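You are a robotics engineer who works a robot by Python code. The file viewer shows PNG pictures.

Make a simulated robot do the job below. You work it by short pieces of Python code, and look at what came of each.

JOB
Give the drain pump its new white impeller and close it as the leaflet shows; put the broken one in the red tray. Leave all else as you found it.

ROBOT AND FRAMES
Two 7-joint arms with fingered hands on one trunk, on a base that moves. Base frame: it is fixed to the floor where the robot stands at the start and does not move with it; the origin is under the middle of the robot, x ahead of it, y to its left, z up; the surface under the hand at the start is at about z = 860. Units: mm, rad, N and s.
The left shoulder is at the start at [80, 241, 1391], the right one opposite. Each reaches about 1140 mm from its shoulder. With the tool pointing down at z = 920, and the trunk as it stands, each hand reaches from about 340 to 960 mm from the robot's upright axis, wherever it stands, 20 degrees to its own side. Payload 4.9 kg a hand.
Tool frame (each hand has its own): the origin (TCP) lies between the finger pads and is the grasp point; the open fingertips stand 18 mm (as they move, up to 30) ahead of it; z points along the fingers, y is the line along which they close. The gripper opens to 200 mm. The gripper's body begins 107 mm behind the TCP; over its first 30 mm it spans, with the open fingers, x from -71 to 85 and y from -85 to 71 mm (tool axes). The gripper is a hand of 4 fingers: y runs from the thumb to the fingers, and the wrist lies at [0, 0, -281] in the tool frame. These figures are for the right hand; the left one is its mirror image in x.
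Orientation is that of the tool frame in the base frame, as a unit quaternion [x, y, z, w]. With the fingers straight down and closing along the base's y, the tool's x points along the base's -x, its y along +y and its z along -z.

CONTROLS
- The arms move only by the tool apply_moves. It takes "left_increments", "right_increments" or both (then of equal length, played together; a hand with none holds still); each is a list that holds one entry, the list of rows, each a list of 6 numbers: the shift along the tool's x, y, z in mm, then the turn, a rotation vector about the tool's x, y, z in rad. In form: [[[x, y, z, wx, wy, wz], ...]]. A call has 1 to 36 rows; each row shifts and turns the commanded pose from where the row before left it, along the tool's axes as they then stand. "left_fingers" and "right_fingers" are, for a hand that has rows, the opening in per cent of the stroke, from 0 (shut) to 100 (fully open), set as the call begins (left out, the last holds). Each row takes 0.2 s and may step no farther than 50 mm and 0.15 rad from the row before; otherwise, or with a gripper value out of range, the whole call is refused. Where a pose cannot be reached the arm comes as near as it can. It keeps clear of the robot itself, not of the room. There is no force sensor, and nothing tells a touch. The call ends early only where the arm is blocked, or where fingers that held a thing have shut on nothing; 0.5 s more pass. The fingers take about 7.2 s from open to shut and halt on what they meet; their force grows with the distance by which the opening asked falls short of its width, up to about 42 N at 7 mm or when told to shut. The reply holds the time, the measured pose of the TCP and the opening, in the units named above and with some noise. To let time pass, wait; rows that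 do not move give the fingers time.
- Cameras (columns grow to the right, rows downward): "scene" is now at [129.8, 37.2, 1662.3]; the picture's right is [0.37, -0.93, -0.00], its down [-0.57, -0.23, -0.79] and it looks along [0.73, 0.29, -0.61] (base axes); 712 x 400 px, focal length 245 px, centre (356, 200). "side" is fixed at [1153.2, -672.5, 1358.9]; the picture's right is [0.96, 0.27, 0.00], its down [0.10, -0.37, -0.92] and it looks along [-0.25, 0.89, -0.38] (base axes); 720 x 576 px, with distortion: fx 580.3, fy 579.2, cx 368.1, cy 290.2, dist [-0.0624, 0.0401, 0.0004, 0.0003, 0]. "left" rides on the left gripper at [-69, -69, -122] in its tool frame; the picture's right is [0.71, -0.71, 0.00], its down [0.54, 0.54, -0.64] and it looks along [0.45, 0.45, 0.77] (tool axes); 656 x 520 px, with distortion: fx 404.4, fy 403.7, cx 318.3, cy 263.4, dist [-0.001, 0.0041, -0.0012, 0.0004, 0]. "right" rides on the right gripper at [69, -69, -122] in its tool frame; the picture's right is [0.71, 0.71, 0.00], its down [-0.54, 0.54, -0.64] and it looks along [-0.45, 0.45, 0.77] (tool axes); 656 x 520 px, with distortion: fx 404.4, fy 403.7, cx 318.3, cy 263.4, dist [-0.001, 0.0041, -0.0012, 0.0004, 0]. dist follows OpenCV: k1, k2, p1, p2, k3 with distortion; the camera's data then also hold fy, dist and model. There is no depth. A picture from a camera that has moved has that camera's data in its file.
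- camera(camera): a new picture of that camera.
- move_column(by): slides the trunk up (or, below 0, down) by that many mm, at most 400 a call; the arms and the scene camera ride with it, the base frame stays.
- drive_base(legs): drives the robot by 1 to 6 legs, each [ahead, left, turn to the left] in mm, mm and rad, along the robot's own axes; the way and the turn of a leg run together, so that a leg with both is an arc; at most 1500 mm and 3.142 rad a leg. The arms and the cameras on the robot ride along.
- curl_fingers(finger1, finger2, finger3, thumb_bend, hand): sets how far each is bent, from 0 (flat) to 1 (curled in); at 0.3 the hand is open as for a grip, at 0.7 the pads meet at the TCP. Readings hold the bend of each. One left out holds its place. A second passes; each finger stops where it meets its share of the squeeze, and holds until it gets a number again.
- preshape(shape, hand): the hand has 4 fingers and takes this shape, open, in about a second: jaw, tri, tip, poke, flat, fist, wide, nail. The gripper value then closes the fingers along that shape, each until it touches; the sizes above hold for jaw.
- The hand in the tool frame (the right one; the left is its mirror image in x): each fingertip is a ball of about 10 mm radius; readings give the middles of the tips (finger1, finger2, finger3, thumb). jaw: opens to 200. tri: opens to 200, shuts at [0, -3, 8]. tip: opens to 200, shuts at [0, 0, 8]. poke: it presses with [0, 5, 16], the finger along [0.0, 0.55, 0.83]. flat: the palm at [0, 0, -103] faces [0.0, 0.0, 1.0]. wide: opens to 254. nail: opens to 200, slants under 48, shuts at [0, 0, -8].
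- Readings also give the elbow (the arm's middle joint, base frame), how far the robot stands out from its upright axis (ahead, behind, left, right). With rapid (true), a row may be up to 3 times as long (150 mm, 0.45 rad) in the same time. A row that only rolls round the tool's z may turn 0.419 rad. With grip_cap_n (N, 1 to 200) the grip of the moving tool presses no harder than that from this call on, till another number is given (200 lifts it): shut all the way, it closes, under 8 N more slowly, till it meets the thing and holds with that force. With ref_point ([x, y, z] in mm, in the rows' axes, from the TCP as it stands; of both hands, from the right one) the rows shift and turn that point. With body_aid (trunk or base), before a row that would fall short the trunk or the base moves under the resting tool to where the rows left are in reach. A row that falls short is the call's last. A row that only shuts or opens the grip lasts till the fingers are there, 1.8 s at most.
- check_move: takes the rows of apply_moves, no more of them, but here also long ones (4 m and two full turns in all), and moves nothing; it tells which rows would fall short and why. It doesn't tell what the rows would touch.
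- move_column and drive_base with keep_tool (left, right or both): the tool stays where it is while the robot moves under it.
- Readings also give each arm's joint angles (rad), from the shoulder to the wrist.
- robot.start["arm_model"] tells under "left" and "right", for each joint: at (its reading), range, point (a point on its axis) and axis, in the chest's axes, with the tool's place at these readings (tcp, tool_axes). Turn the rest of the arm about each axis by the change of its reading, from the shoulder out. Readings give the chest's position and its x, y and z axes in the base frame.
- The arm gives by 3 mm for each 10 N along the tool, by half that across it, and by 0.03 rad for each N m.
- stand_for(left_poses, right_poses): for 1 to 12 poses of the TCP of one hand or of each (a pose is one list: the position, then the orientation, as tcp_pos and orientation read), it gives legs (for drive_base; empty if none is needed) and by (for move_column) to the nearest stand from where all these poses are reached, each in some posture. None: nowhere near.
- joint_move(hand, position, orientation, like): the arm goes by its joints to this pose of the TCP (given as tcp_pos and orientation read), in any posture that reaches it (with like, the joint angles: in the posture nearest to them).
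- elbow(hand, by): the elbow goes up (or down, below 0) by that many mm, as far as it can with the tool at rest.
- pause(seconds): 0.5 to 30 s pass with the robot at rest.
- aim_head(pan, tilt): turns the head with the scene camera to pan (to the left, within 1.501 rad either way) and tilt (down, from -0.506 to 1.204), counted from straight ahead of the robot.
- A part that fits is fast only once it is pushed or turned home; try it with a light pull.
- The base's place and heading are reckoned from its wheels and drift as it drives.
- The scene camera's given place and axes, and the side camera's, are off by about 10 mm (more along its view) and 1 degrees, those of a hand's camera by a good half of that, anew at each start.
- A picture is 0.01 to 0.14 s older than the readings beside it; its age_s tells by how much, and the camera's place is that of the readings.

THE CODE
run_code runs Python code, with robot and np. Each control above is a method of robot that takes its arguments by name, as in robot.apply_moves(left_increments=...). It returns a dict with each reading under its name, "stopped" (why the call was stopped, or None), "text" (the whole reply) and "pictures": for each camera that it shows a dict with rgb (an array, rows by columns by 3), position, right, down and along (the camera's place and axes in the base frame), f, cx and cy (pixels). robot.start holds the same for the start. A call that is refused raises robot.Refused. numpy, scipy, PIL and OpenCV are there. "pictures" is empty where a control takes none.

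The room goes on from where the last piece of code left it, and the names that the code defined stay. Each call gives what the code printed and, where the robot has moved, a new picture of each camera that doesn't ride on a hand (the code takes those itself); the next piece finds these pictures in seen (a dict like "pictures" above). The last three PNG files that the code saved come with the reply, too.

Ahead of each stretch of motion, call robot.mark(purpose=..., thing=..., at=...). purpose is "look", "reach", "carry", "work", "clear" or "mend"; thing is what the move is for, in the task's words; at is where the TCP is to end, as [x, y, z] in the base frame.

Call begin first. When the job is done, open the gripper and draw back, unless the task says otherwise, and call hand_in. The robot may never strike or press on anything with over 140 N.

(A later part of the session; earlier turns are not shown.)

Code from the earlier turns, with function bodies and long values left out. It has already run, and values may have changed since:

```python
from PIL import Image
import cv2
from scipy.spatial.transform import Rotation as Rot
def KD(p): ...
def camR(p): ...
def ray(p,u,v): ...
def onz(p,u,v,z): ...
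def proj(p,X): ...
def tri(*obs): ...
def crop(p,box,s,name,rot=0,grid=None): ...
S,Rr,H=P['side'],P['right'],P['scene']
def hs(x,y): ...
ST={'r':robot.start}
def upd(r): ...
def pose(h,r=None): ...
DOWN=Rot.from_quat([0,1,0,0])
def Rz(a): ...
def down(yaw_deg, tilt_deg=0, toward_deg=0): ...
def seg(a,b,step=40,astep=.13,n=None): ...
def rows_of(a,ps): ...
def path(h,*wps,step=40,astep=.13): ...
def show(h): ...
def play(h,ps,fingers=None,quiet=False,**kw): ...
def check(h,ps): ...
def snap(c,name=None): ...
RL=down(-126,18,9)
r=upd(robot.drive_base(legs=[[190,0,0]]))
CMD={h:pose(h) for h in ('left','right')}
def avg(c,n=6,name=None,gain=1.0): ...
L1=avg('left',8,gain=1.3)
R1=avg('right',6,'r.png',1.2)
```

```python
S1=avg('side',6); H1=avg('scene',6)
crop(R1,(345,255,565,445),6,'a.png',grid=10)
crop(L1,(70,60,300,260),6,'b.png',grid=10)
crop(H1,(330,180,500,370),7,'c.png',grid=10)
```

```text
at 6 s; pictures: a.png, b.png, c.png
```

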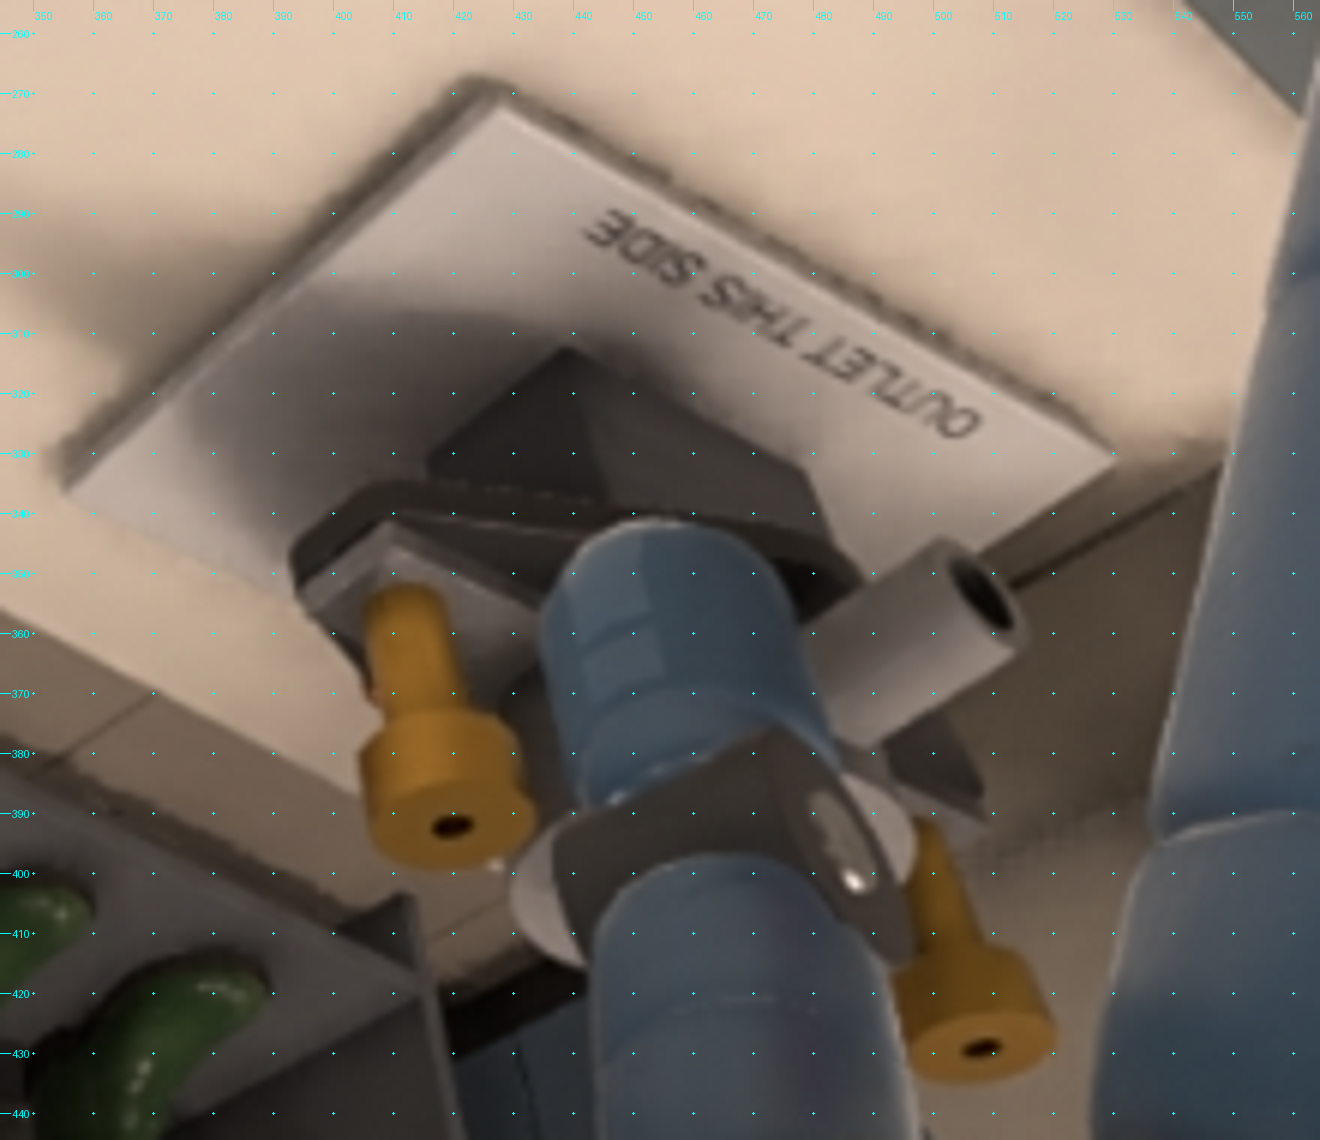

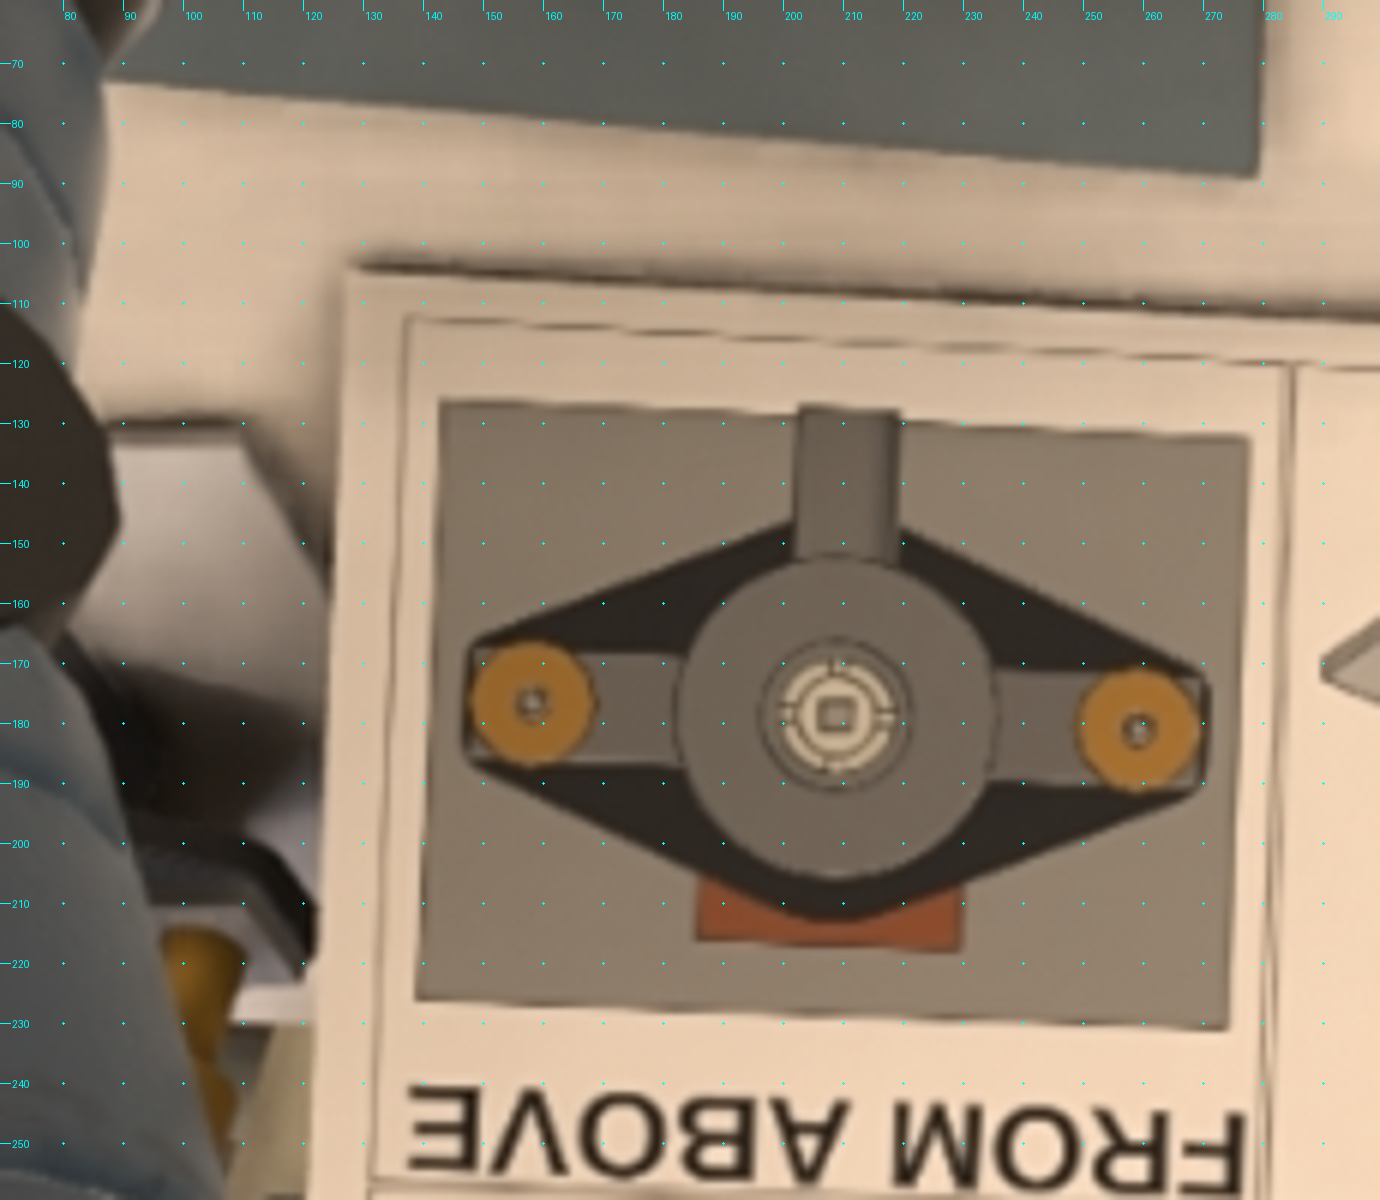

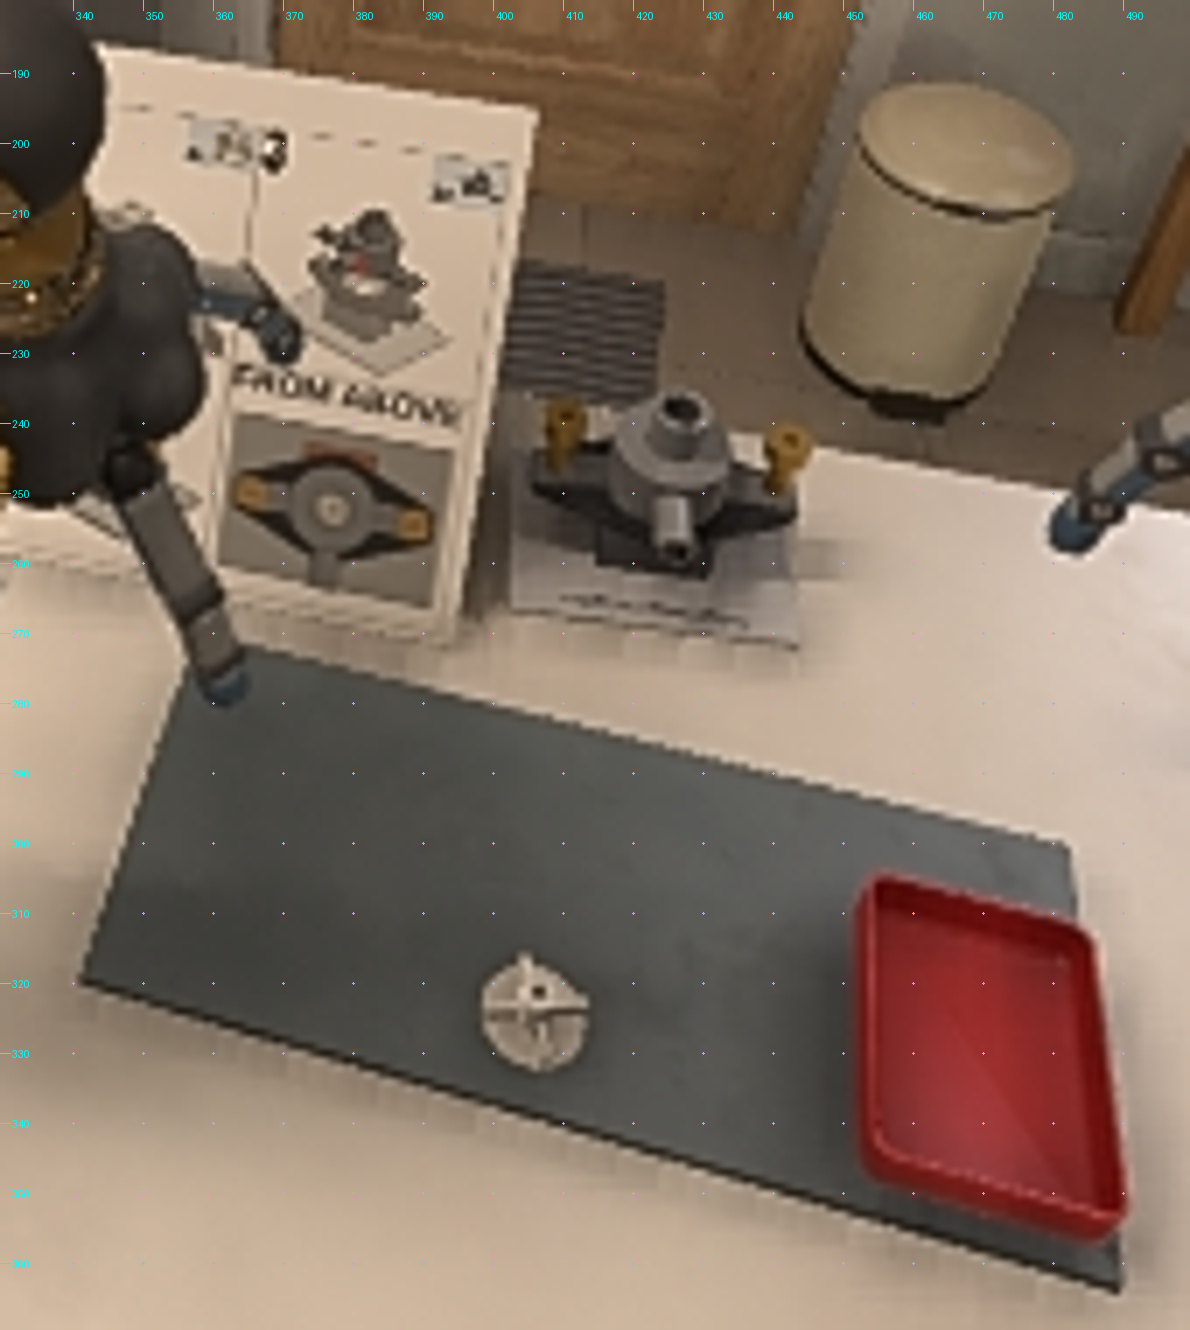

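```python
from PIL import ImageDraw
def montage(items,name,half=12,s=12,cols=5):
    W=(2*half+1)*s; rows=(len(items)+cols-1)//cols
    M=Image.new('RGB',(cols*(W+4),rows*(W+4)))
    for i,(lab,p,u,v) in enumerate(items):
        u0,v0=int(round(u))-half,int(round(v))-half
        im=Image.fromarray(p['rgb']).crop((u0,v0,u0+2*half+1,v0+2*half+1)).resize((W,W),Image.BICUBIC)
        d=ImageDraw.Draw(im); x,y=(u+.5-u0)*s,(v+.5-v0)*s
        d.line([(x-6,y),(x+6,y)],fill='cyan');d.line([(x,y-6),(x,y+6)],fill='cyan')
        d.text((2,2),'%s %.1f %.1f'%(lab,u,v),fill='yellow')
        M.paste(im,((i%cols)*(W+4),(i//cols)*(W+4)))
    M.save(name)
items=[('matFR',S,279,517),('matNR',S,124,492),('matFL',S,361,339),('matNL',S,259,331),('matFR',Rr,250,260),('matNR',Rr,406,101),('matFL',Rr,507,420),('matFR',R1,409,121),('matFL',L1,279,89),('imp',Rr,545,311),
('matFR',H1,482.4,300.3),('matNR',H1,489.5,363),('matNL',H1,341,319),('imp',H1,406.4,321.1),('matFL',H,373,236),('matNL',H,360.7,272.3),('matNR',H,486,303),('imp',H,416.2,272.5),('leafTR',S,467.5,231),('leafTR',H1,406.5,195.5)]
montage(items,'a.png')
def tips(h,r=None):
    r=r or ST['r'];p,q=pose(h,r); return p+q.apply(np.array(r[h+'_fingertips']))
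def circ(p,Xs,rad,name,box,s):
    im=Image.fromarray(p['rgb']).crop(box); im=im.resize((int(im.width*s),int(im.height*s)),Image.BICUBIC); d=ImageDraw.Draw(im)
    for X in Xs:
        v=X-p['position'];v/=np.linalg.norm(v);a=np.cross(v,[.1,.2,1]);a/=np.linalg.norm(a);b=np.cross(v,a)
        uv=proj(p,[X+rad*(a*np.cos(t)+b*np.sin(t)) for t in np.linspace(0,6.2832,40)])
        d.line([((u+.5-box[0])*s,(w+.5-box[1])*s) for u,w in uv],fill='yellow')
    im.save(name)
circ(S1,np.r_[tips('right'),tips('left')],10,'b.png',(140,170,440,550),3.5)
circ(R1,tips('right'),10,'c.png',(0,0,656,520),2)
```

```text
at 6 s; pictures: a.png, b.png, c.png
```

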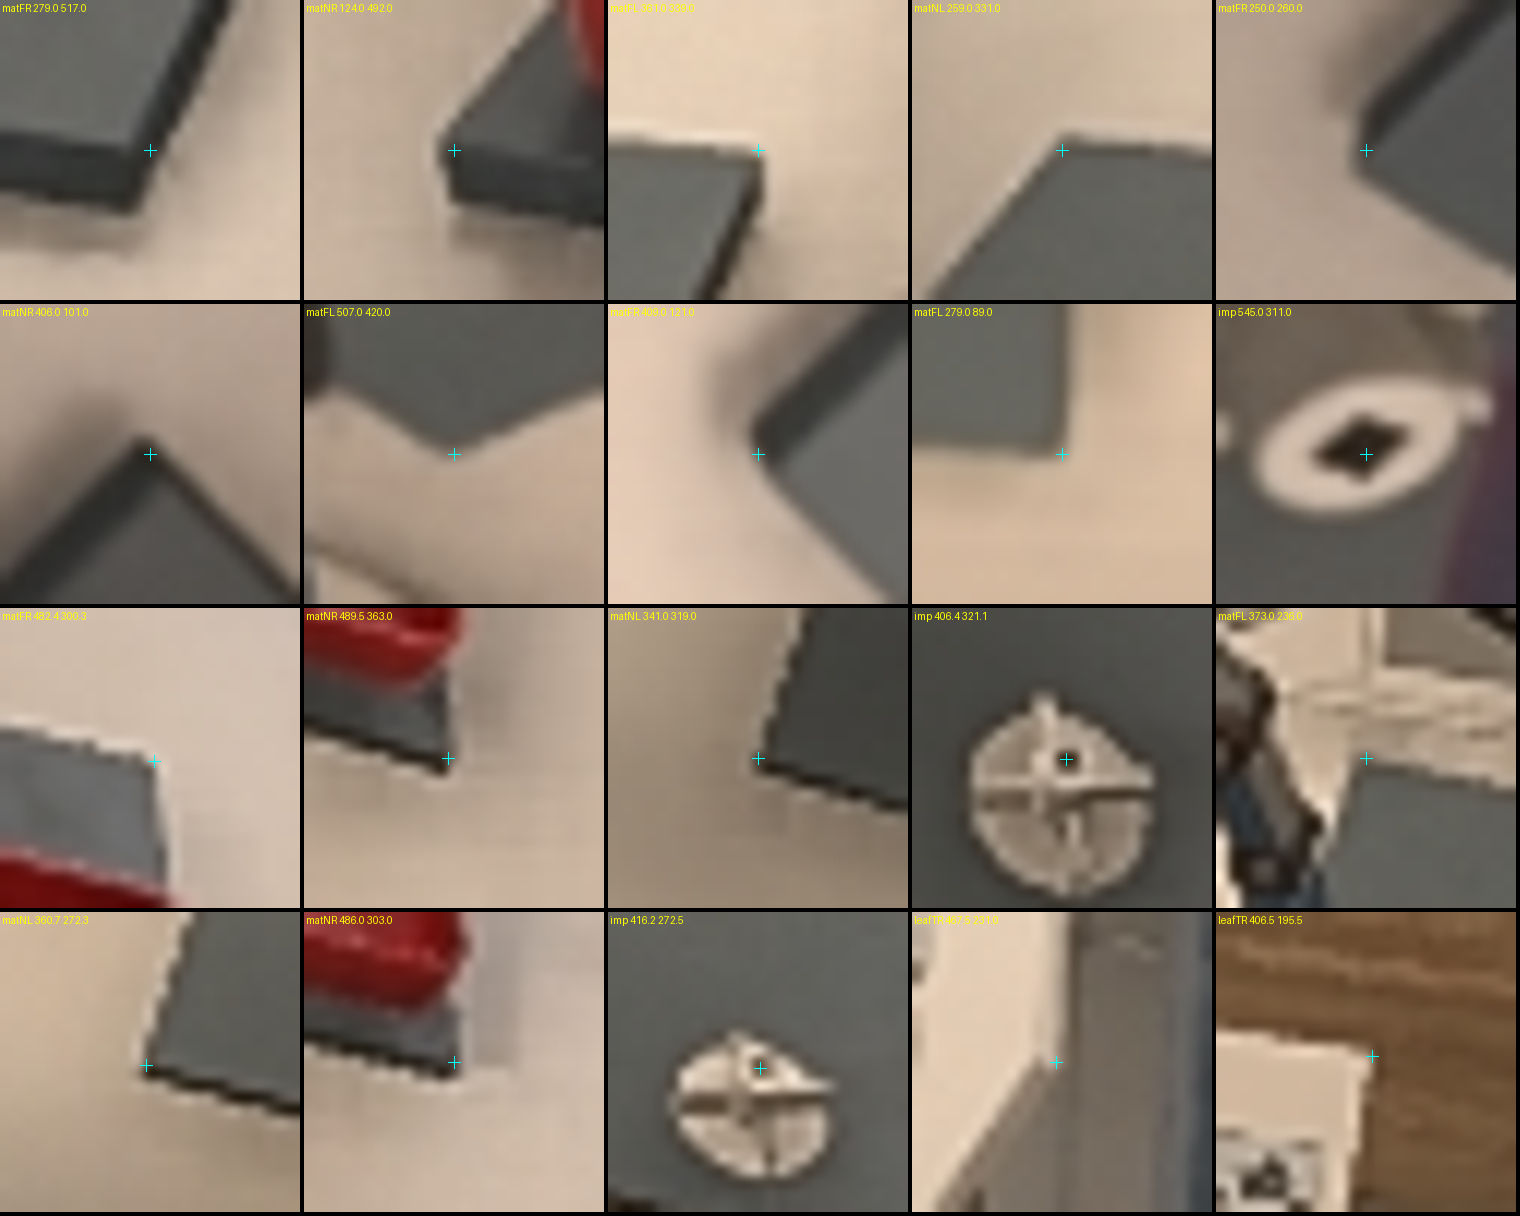

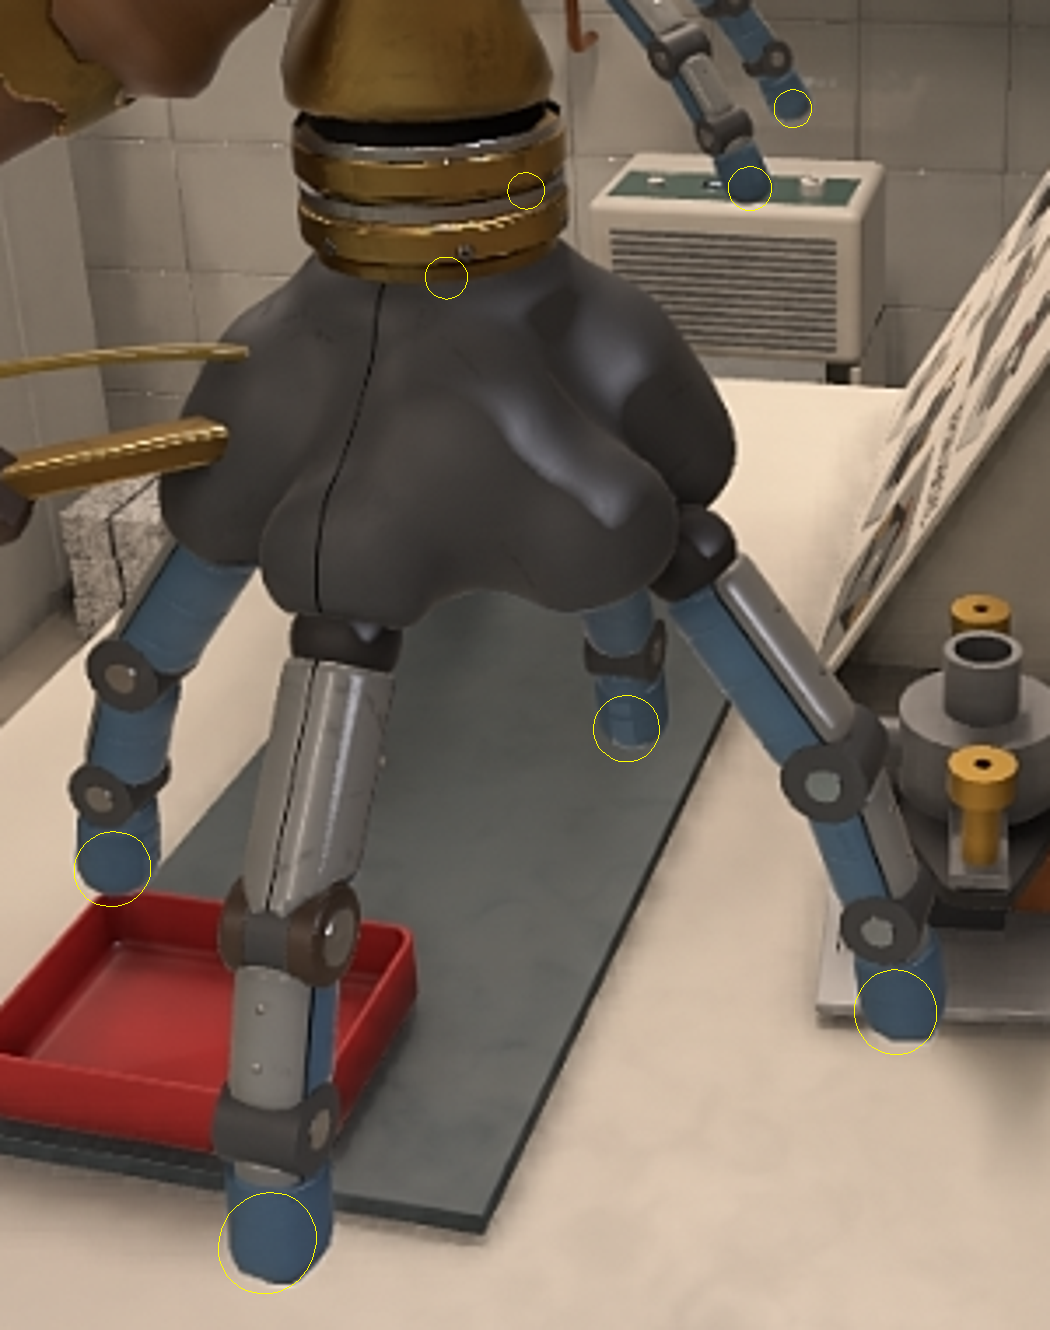

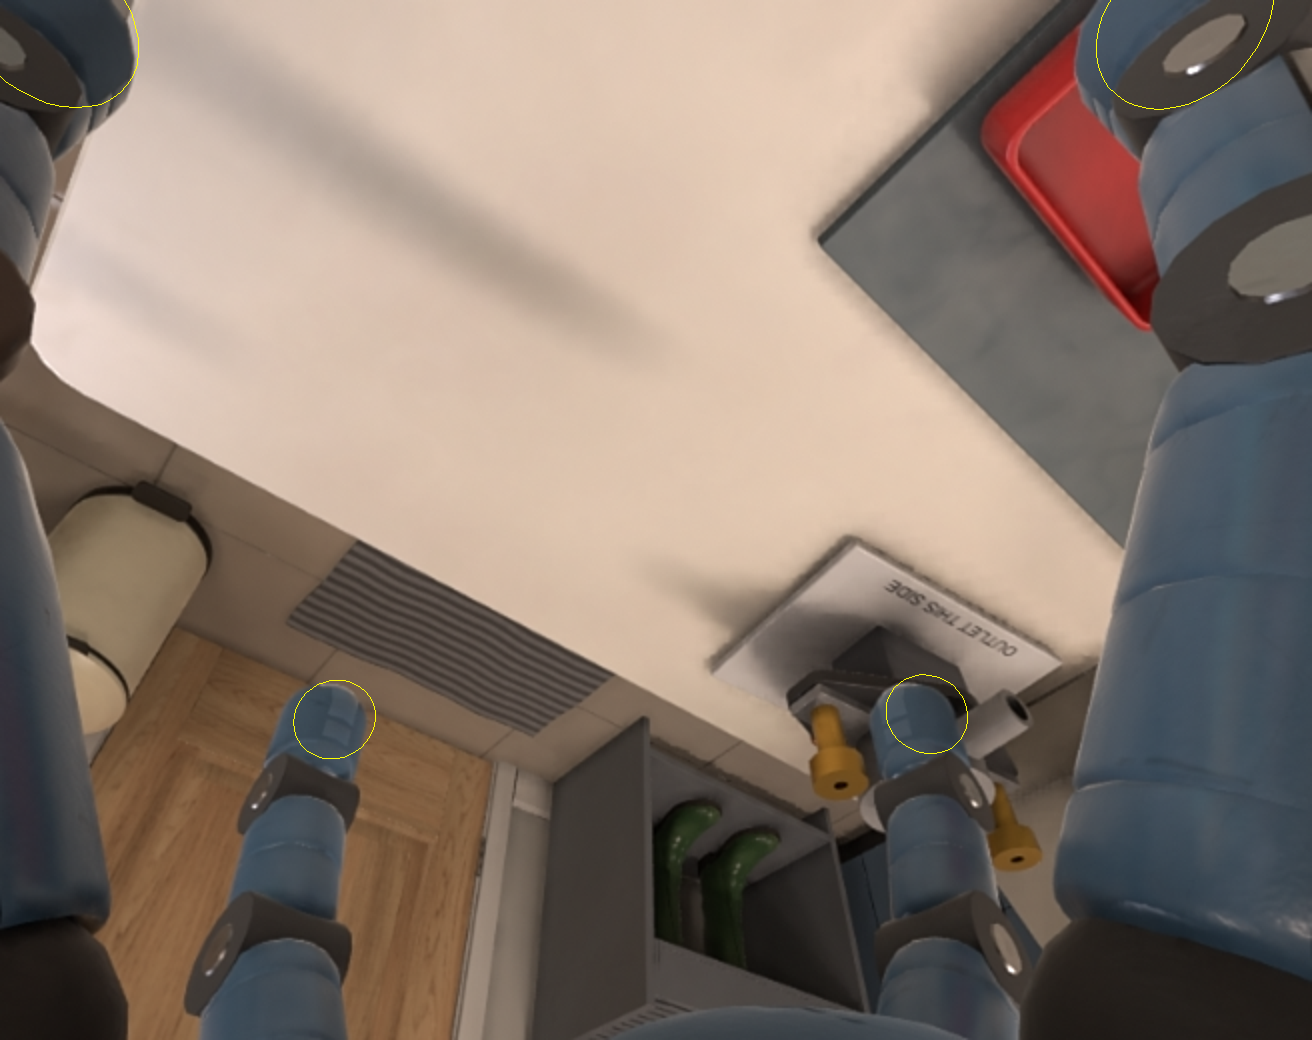

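```python
from scipy.optimize import least_squares
VIEWS={} # name -> (cam, pic, before_drive)
OBS=[]   # (view, point name or xyz, u, v, sigma)
def addv(n,cam,p,pre=False,sig=.6,**pts):
    VIEWS[n]=(cam,p,pre)
    for k,uv in pts.items():
        OBS[:]=[o for o in OBS if not (o[0]==n and isinstance(o[1],str) and o[1]==k)]
        OBS.append((n,k,uv[0],uv[1],uv[2] if len(uv)>2 else sig))
addv('S','side',S,nutR=(420.2,387.8),nutL=(419.8,343.4),inlet=(420.4,355),pNR=(373,456.5),pFR=(463.5,460),pNL=(379.5,390.5,1),imp=(233,374.8),matFR=(277.5,517.2),matNR=(122.8,491.3),matFL=(361.2,339),matNL=(259,329.6),leafBR=(363,381,1),leafTR=(467,230.5,1),leafTL=(469,172.5,1))
addv('R0','right',Rr,True,nutR=(278.5,460.6),nutL=(363.5,485.3),inlet=(323.2,486.2),pNR=(296,357),pFR=(250,401),pNL=(395.7,397.2),imp=(544.5,310.4),matFR=(249.3,261.7),matNR=(406,102,1),matFL=(506.7,420.4),leafBR=(427,391,1.5))
addv('R1','right',R1,nutR=(419.8,392),nutL=(508.1,429.1),pNR=(427.7,271.7),pFR=(355.3,336),pNL=(530.3,331.4),matFR=(410,122.5))
addv('L1','left',L1,matFL=(279.3,89.3),pNL=(109.8,133.7),leafBR=(127,104.5,1))
addv('H1','scene',H1,nutR=(442.4,242.4),nutL=(410.3,238.7),inlet=(426.8,237.8),pNR=(443.6,271.5),pNL=(402.2,266.3),imp=(406.5,321.1),matFR=(482.4,300.3),matNR=(489.5,363),matNL=(341,319),leafTR=(406.5,195.3),leafBR=(394.3,272,1))
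h0=lambda x,y:hs(x,y)[1:]
addv('H0','scene',H,True,nutR=h0(876,434),nutL=h0(711,413),inlet=h0(796,408),imp=(416.2,272.4),matFL=(372.2,236.3),matNL=(360.5,272.2),matNR=(486.3,303.2),leafTR=h0(692,183),leafBR=(*h0(631,588),1))
tr,tl=tips('right'),tips('left')
for X,d in zip(tr,[(1.7,-2.5),(1.3,-3),(1.5,-3.3),(3,-3.3)]):
    u,v=proj(S1,X)[0]; OBS.append(('S',X,u+d[0],v+d[1],2))
for X in tl[1:3]:
    u,v=proj(S1,X)[0]; OBS.append(('S',X,u-.5,v-1.8,1.5))
for X,uv in [(tr[2],(161,361.5)),(tr[1],(456,360.5))]: OBS.append(('R1',X,*uv,2.5))
print(proj(L1,tl))
for X in tl[1:3]:
    u,v=proj(L1,X)[0]; OBS.append(('L1',X,*((184,348.5) if u<300 else (468,348.5)),2.5))
CAMS=['right','left','side','scene']; PRI={'right':(4,.008),'left':(4,.008),'side':(10,.015),'scene':(10,.015)}
CAL={c:np.zeros(6) for c in CAMS}; PTS={}; ODO=np.zeros(3); VE={}
def corr(p,c,e=None,odo=None,ve=None):
    e=CAL[c] if e is None else e
    R=camR(p); U,_,Vt=np.linalg.svd(R); R=U@Vt
    pos=p['position']+R@e[:3]; R=R@Rot.from_rotvec(e[3:]).as_matrix()
    if ve is not None: pos=pos+ve[:3]; R=Rot.from_rotvec(ve[3:]).as_matrix()@R
    if odo is not None:
        Q=Rz(odo[2]).as_matrix(); pos=Q@pos+[odo[0],odo[1],0]; R=Q@R
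    q=dict(p); q.update(position=pos,right=R[:,0],down=R[:,1],along=R[:,2]); return q
CONS=[lambda T:[(T['nutR'][2]-T['nutL'][2])/.3,*((T['nutR'][:2]+T['nutL'][:2])/2-T['inlet'][:2])/.4,(T['pNR'][2]-T['pFR'][2])/.3,(T['pNR'][2]-T['pNL'][2])/.3]+[(T[k][2]-T['matFR'][2])/.3 for k in('matNR','matFL','matNL')]]
def BA(verbose=True,vs=(.3,.001)):
    global ODO
    names=sorted({o[1] for o in OBS if isinstance(o[1],str)}); vn=[v for v in VIEWS if VIEWS[v][0]!='side']
    for k in names:
        if k not in PTS: PTS[k]=tri(*[(corr(VIEWS[o[0]][1],VIEWS[o[0]][0]),o[2],o[3]) for o in OBS if isinstance(o[1],str) and o[1]==k])[0]
    x0=np.r_[np.concatenate([CAL[c] for c in CAMS]),ODO,np.concatenate([VE.get(v,np.zeros(6)) for v in vn]),np.concatenate([PTS[k] for k in names])]
    def un(x):
        C={c:x[6*i:6*i+6] for i,c in enumerate(CAMS)};o=x[24:27];V={v:x[27+6*i:33+6*i] for i,v in enumerate(vn)};b=27+6*len(vn)
        return C,o,V,{k:x[b+3*i:b+3*i+3] for i,k in enumerate(names)}
    byv={v:[o for o in OBS if o[0]==v] for v in VIEWS}
    def f(x,rep=False):
        C,o,V,T=un(x);res=[]
        for v,(c,p,pre) in VIEWS.items():
            ob=byv[v]
            if not ob: continue
            q=corr(p,c,C[c],o if pre else None,V.get(v))
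            e=proj(q,[T[a[1]] if isinstance(a[1],str) else a[1] for a in ob])-np.array([a[2:4] for a in ob])
            res+=list((e/np.array([a[4] for a in ob])[:,None]).ravel())
            if rep:
                bad=[(a[1] if isinstance(a[1],str) else 'tip',ee.round(1)) for a,ee in zip(ob,e) if np.abs(ee).max()>1.8*a[4]]
                if bad: print(v,bad)
        for c in CAMS: res+=list(C[c][:3]/PRI[c][0])+list(C[c][3:]/PRI[c][1])
        for v in vn: res+=list(V[v][:3]/vs[0])+list(V[v][3:]/vs[1])
        res+=list(o/[3,3,.004])
        for g in CONS: res+=list(g(T))
        return np.array(res)
    s=least_squares(f,x0,x_scale='jac',loss='soft_l1',f_scale=2); C,ODO,V,T=un(s.x); CAL.update(C);PTS.update(T);VE.update(V)
    sd=un(np.sqrt(np.diag(np.linalg.inv(s.jac.T@s.jac))))
    f(s.x,True); print('cost',2*s.cost,len(s.fun)-len(x0))
    for c in CAMS: print(c,CAL[c][:3],CAL[c][3:]*1000,'sd',sd[0][c][:3].round(1),(sd[0][c][3:]*1000).round(1))
    if verbose:
        for k in names: print(k,T[k].round(1),sd[3][k].round(1))
BA(); print(ODO)
```

```text
[[ 34.295  13.615]
 [166.751 358.024]
 [462.328 359.499]
 [591.203  13.836]]
code10:64: RuntimeWarning: invalid value encountered in sqrt
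  sd=un(np.sqrt(np.diag(np.linalg.inv(s.jac.T@s.jac))))
cost 29.735291056738408 94
right [ 3.038 -1.639 -0.938] [-1.838  3.117 -4.974] sd [1.4 1.2 1.4] [3.3 3.7 3.1]
left [-5.613  2.772 -6.874] [-4.786 -2.669 -5.916] sd [1.9 2.  1.9] [6.4 6.4 5. ]
side [-1.816 -2.259 -5.81 ] [-7.342  3.028  2.557] sd [2.4 2.1 2.5] [2.6 3.2 3.3]
scene [ 9.854 -5.363  9.147] [ 1.185 22.674 15.07 ] sd [7.7 6.2 4.3] [6.1 7.3 5. ]
imp [740.7  12.7 893. ] [1.4 1.8 1.6]
inlet [1034.9    3.   978. ] [1.  1.4 1.2]
leafBR [927.2  92.7 864.2] [1.5 1.7 1.7]
leafTL [1183.3 -980.3 1423.5] [nan nan nan]
leafTR [1075.6  107.4 1125.5] [1.8 2.6 1.8]
matFL [886.  228.  867.7] [1.5 1.5 1.3]
matFR [ 916.  -219.3  867.7] [1.  1.  1.3]
matNL [687.6 212.7 867.7] [2.1 2.4 1.3]
matNR [ 718.  -233.8  867.7] [1.6 1.4 1.3]
nutL [1023.1   61.7  964. ] [1.1 1.6 1.2]
nutR [1046.6  -55.7  964. ] [1.  1.3 1.2]
pFR [1108.4  -62.3  867.4] [1.3 1.4 1.4]
pNL [962.2  69.5 867.4] [1.3 1.6 1.3]
pNR [992.9 -85.6 867.4] [1.  1.2 1.3]
[-1.452 -0.542 -0.001]
at 6 s; pictures: none, as the robot has not moved
```

```python
OBS[:]=[o for o in OBS if not (isinstance(o[1],str) and o[1]=='leafTL')]; PTS.pop('leafTL')
robot.mark(purpose='reach',thing='right thumb nut',at=[1046.6,-55.7,968])
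play('right',path('right',([1030,-75,1035],down(-34)),step=35),fingers=55)
R2=avg('right',4,'r.png',1.2); r2=ST['r']; print(r2['right_fingertips'],r2['right_bend'],r2['chest position'])
```

```text
right t 8.2 pos [1028.9  -75.8 1039.8] err [-1.1 -0.8  4.8] rerr [ 0.004 -0.001 -0.001] w 109.0 q [0.272, 1.236, -1.152, 1.121, 1.077, -1.77, -0.25]
[[64.4, 0.1, 8.0], [0.4, 64.1, 8.5], [-63.8, 0.5, 8.1], [0.5, -63.4, 8.7]] [0.48, 0.48, 0.48, 0.48] [196.7, 0.1, 1390.1]
at 8 s; pictures: scene, side, r.png
```

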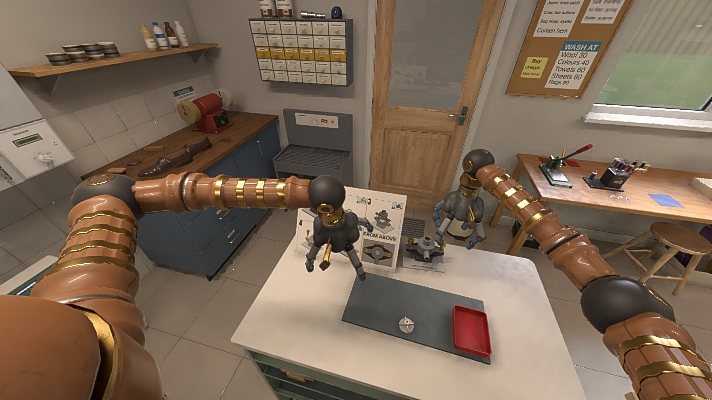

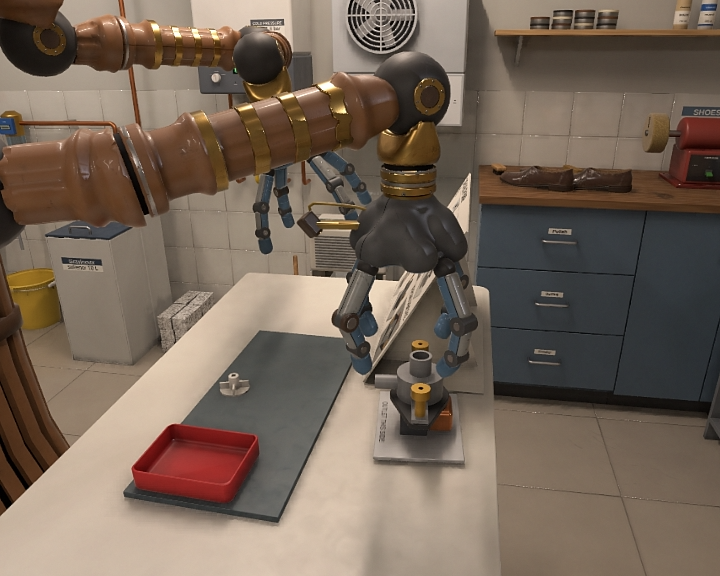

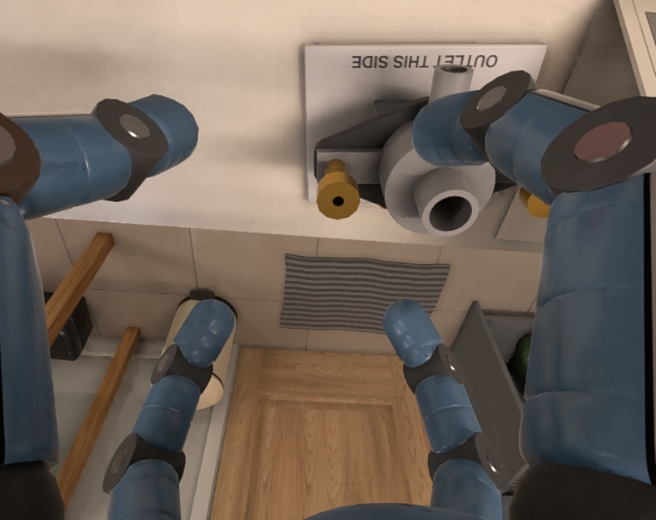

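```python
def sync(h): CMD[h]=(pose(h)[0],CMD[h][1])
sync('right'); CMD['left']=pose('left')
S2=avg('side',4)
play('right',path('right',([1046,-58,1020],down(-124)),astep=.145),fingers=35)
R3=avg('right',4,'r.png',1.2); r3=ST['r']; S3=avg('side',4); print(r3['right_fingertips'])
crop(R2,(290,30,560,250),5.5,'a.png',grid=10)
```

```text
right t 11.4 pos [1044.8  -59.5 1016.4] err [-1.2 -1.5 -3.6] rerr [0.002 0.001 0.004] w 69.4 q [0.161, 1.164, -0.972, 1.0, 0.89, -1.789, 1.222]
[[44.6, -0.2, 8.2], [-0.7, 44.8, 8.1], [-45.2, 0.4, 7.6], [0.7, -43.9, 8.5]]
at 11 s; pictures: scene, side, r.png, a.png
```

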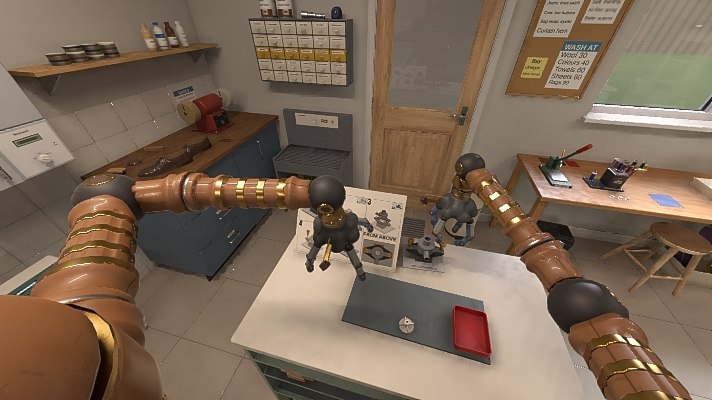

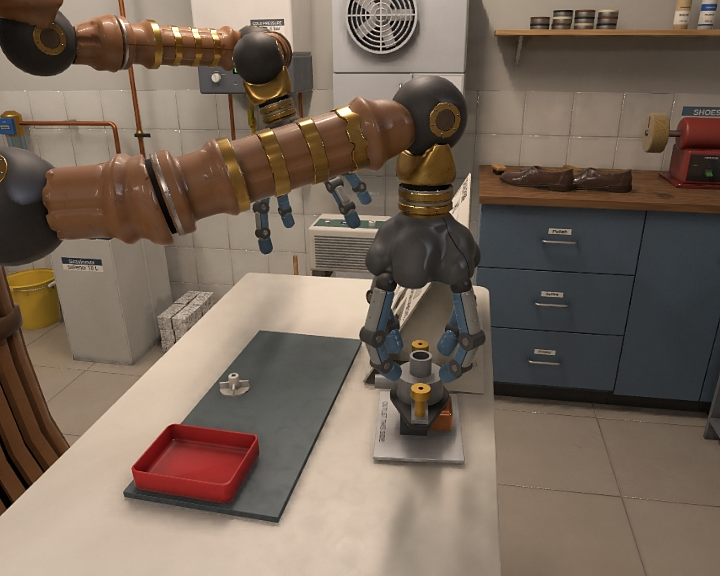

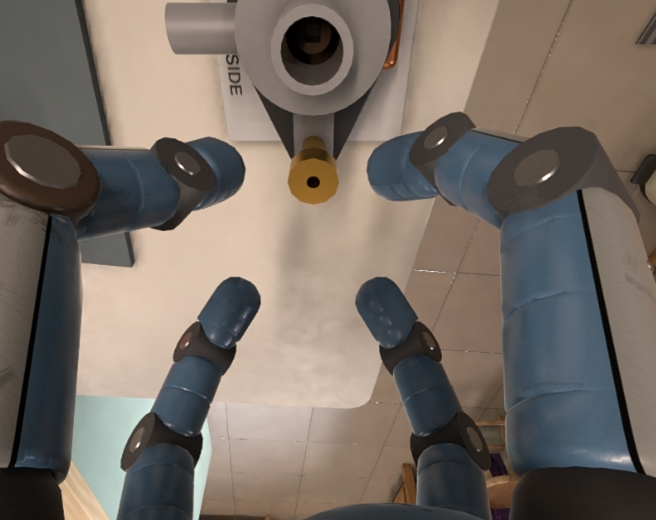

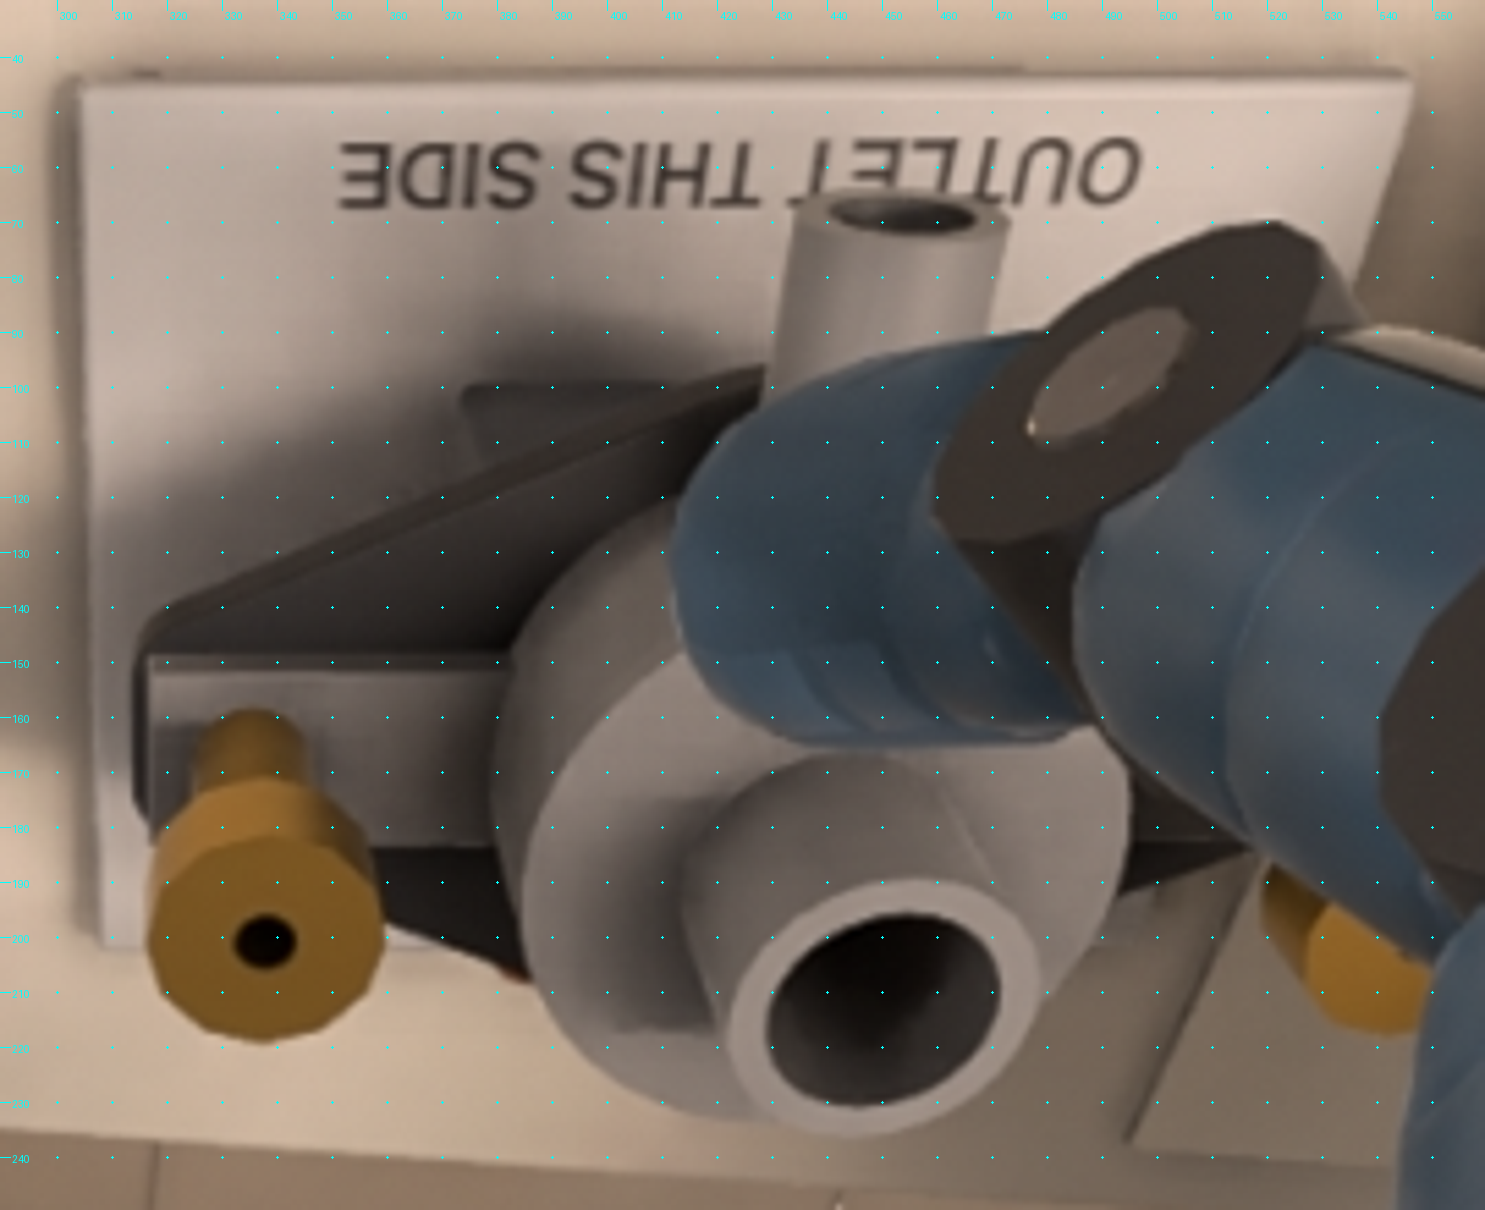

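```python
def mount(h):
    sx=1 if h=='right' else -1
    al=np.array([-sx*.4545,.4545,.766]);ri=np.array([.70711,sx*.70711,0]);dn=np.cross(al,ri)
    return np.array([69.*sx,-69,-122]),Rot.from_matrix(np.array([ri,dn,al]).T)
def tcp_of(p,h='right'):
    t,M=mount(h);Q=Rot.from_matrix(camR(p))*M.inv(); return p['position']-Q.apply(t),Q
R3b=snap('right')
for p,r in [(Rr,robot.start),(R2,r2),(R3,r3),(R3b,r3)]:
    a,Q=tcp_of(p);b,Qb=pose('right',r);print(a,b,(Q*Qb.inv()).as_rotvec()*1000,Q.apply([0,0,1])*1000,Qb.apply([0,0,1])*1000)
print(robot.camera(camera='right')['text'])
print(r3['text'])
def blob(p,u,v,rad=9,dark=True):
    g=p['rgb'].astype(float)[...,0]
    for _ in range(3):
        Y,X=np.mgrid[:g.shape[0],:g.shape[1]];m=(X-u)**2+(Y-v)**2<=rad**2
        lo,hi=np.percentile(g[m],5),np.percentile(g[m],75)
        w=np.clip((hi-g)/(hi-lo)*1.4-.2,0,1)*m; u,v=(w*X).sum()/w.sum(),(w*Y).sum()/w.sum()
    return round(u,2),round(v,2)
from scipy.ndimage import map_coordinates,gaussian_filter
def ell(p,u,v,a,b,ang=0,w=3.5,ch=None):
    g=p['rgb'].astype(float); g=g.mean(2) if ch is None else g@np.array(ch); g=gaussian_filter(g,.6)
    for it in range(3):
        pts=[];c,s=np.cos(ang),np.sin(ang)
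        for t in np.linspace(0,2*np.pi,72,endpoint=False):
            e=np.array([[c,-s],[s,c]])@[a*np.cos(t),b*np.sin(t)];n=e/np.linalg.norm(e);k=np.arange(-w,w,.1)
            q=np.array([u,v])+e+k[:,None]*n;val=map_coordinates(g,[q[:,1],q[:,0]],order=3,prefilter=False);pts.append(q[np.argmax(np.abs(np.gradient(val)))])
        (u,v),(A,B),an=cv2.fitEllipse(np.array(pts,np.float32));a,b,ang=A/2,B/2,np.radians(an);w=max(1.5,w*.7)
    return round(u,2),round(v,2),round(a,2),round(b,2),round(ang,2)
print(blob(R2,338,201),blob(R3,313,182,10),ell(R2,450.3,213.2,22,16.5,-.4),ell(R3,311.5,41,29,25))
crop(R3,(200,0,430,220),6,'a.png',grid=10)
crop(S3,(355,200,495,440),6,'b.png',grid=10)
```

```text
[ 767.665 -279.681 1044.521] [ 767.9 -279.3 1046.4] [-0.837 -0.244 -1.148] [  -1.757   -0.835 -999.998] [  -2.       0.    -999.998]
[1030.732  -75.07  1040.33 ] [1028.9  -75.8 1039.8] [-0.607  0.444 -1.553] [   0.734    3.217 -999.995] [   1.172    3.825 -999.992]
[1045.434  -59.528 1016.008] [1044.8  -59.5 1016.4] [-0.915 -0.362 -0.613] [  -0.58     0.85  -999.999] [  -0.942    1.764 -999.998]
[1045.434  -59.528 1016.008] [1044.8  -59.5 1016.4] [-0.915 -0.362 -0.613] [  -0.58     0.85  -999.999] [  -0.942    1.764 -999.998]
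taken
time_s: 11.4
left_tcp_pos: [797.8, 254.4, 1083.8]
left_orientation: [0.88, 0.449, 0.15, 0.05]
left_gripper_width: 199.9
left_shape: jaw
left_bend: [0.3, 0.3, 0.3, 0.3]
left_fingertips: [[-109.4, -0.2, 8.1], [0.0, 109.8, 7.6], [110.1, 0.5, 7.4], [0.2, -109.8, 8.7]]
left_joint angles: [1.073, 1.527, -1.642, 2.281, 1.175, -1.48, 0.602]
left_elbow: [519.5, 610.0, 1369.6]
right_tcp_pos: [1044.8, -59.5, 1016.4]
right_orientation: [0.882, 0.471, 0.0, -0.001]
right_gripper_width: 69.4
right_shape: jaw
right_bend: [0.56, 0.56, 0.56, 0.56]
right_fingertips: [[44.6, -0.2, 8.2], [-0.7, 44.8, 8.1], [-45.2, 0.4, 7.6], [0.7, -43.9, 8.5]]
right_joint angles: [0.161, 1.164, -0.972, 1.0, 0.89, -1.789, 1.222]
right_elbow: [690.0, -275.6, 1237.3]
right joints allow a turn about the tool's z of: [1.92, -4.189]
trunk travel left (down, up): [-409.0, 431.0]
robot x, y, heading: [193.3, -2.6, 0.004]
stands out: [939.0, 300.0, 688.0, 366.0]
chest position: [197.1, 0.3, 1391.3]
chest axes: [[1.0, -0.0007, -0.0052], [0.0007, 1.0, -0.0014], [0.0052, 0.0014, 1.0]]
head pan, tilt: [0.38, 0.654]
(np.float64(337.79), np.float64(200.84)) (np.float64(312.84), np.float64(181.72)) (450.13, 213.24, 16.51, 22.13, np.float64(1.16)) (311.58, 40.0, 23.4, 28.8, np.float64(1.61))
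at 11 s; pictures: a.png, b.png
```

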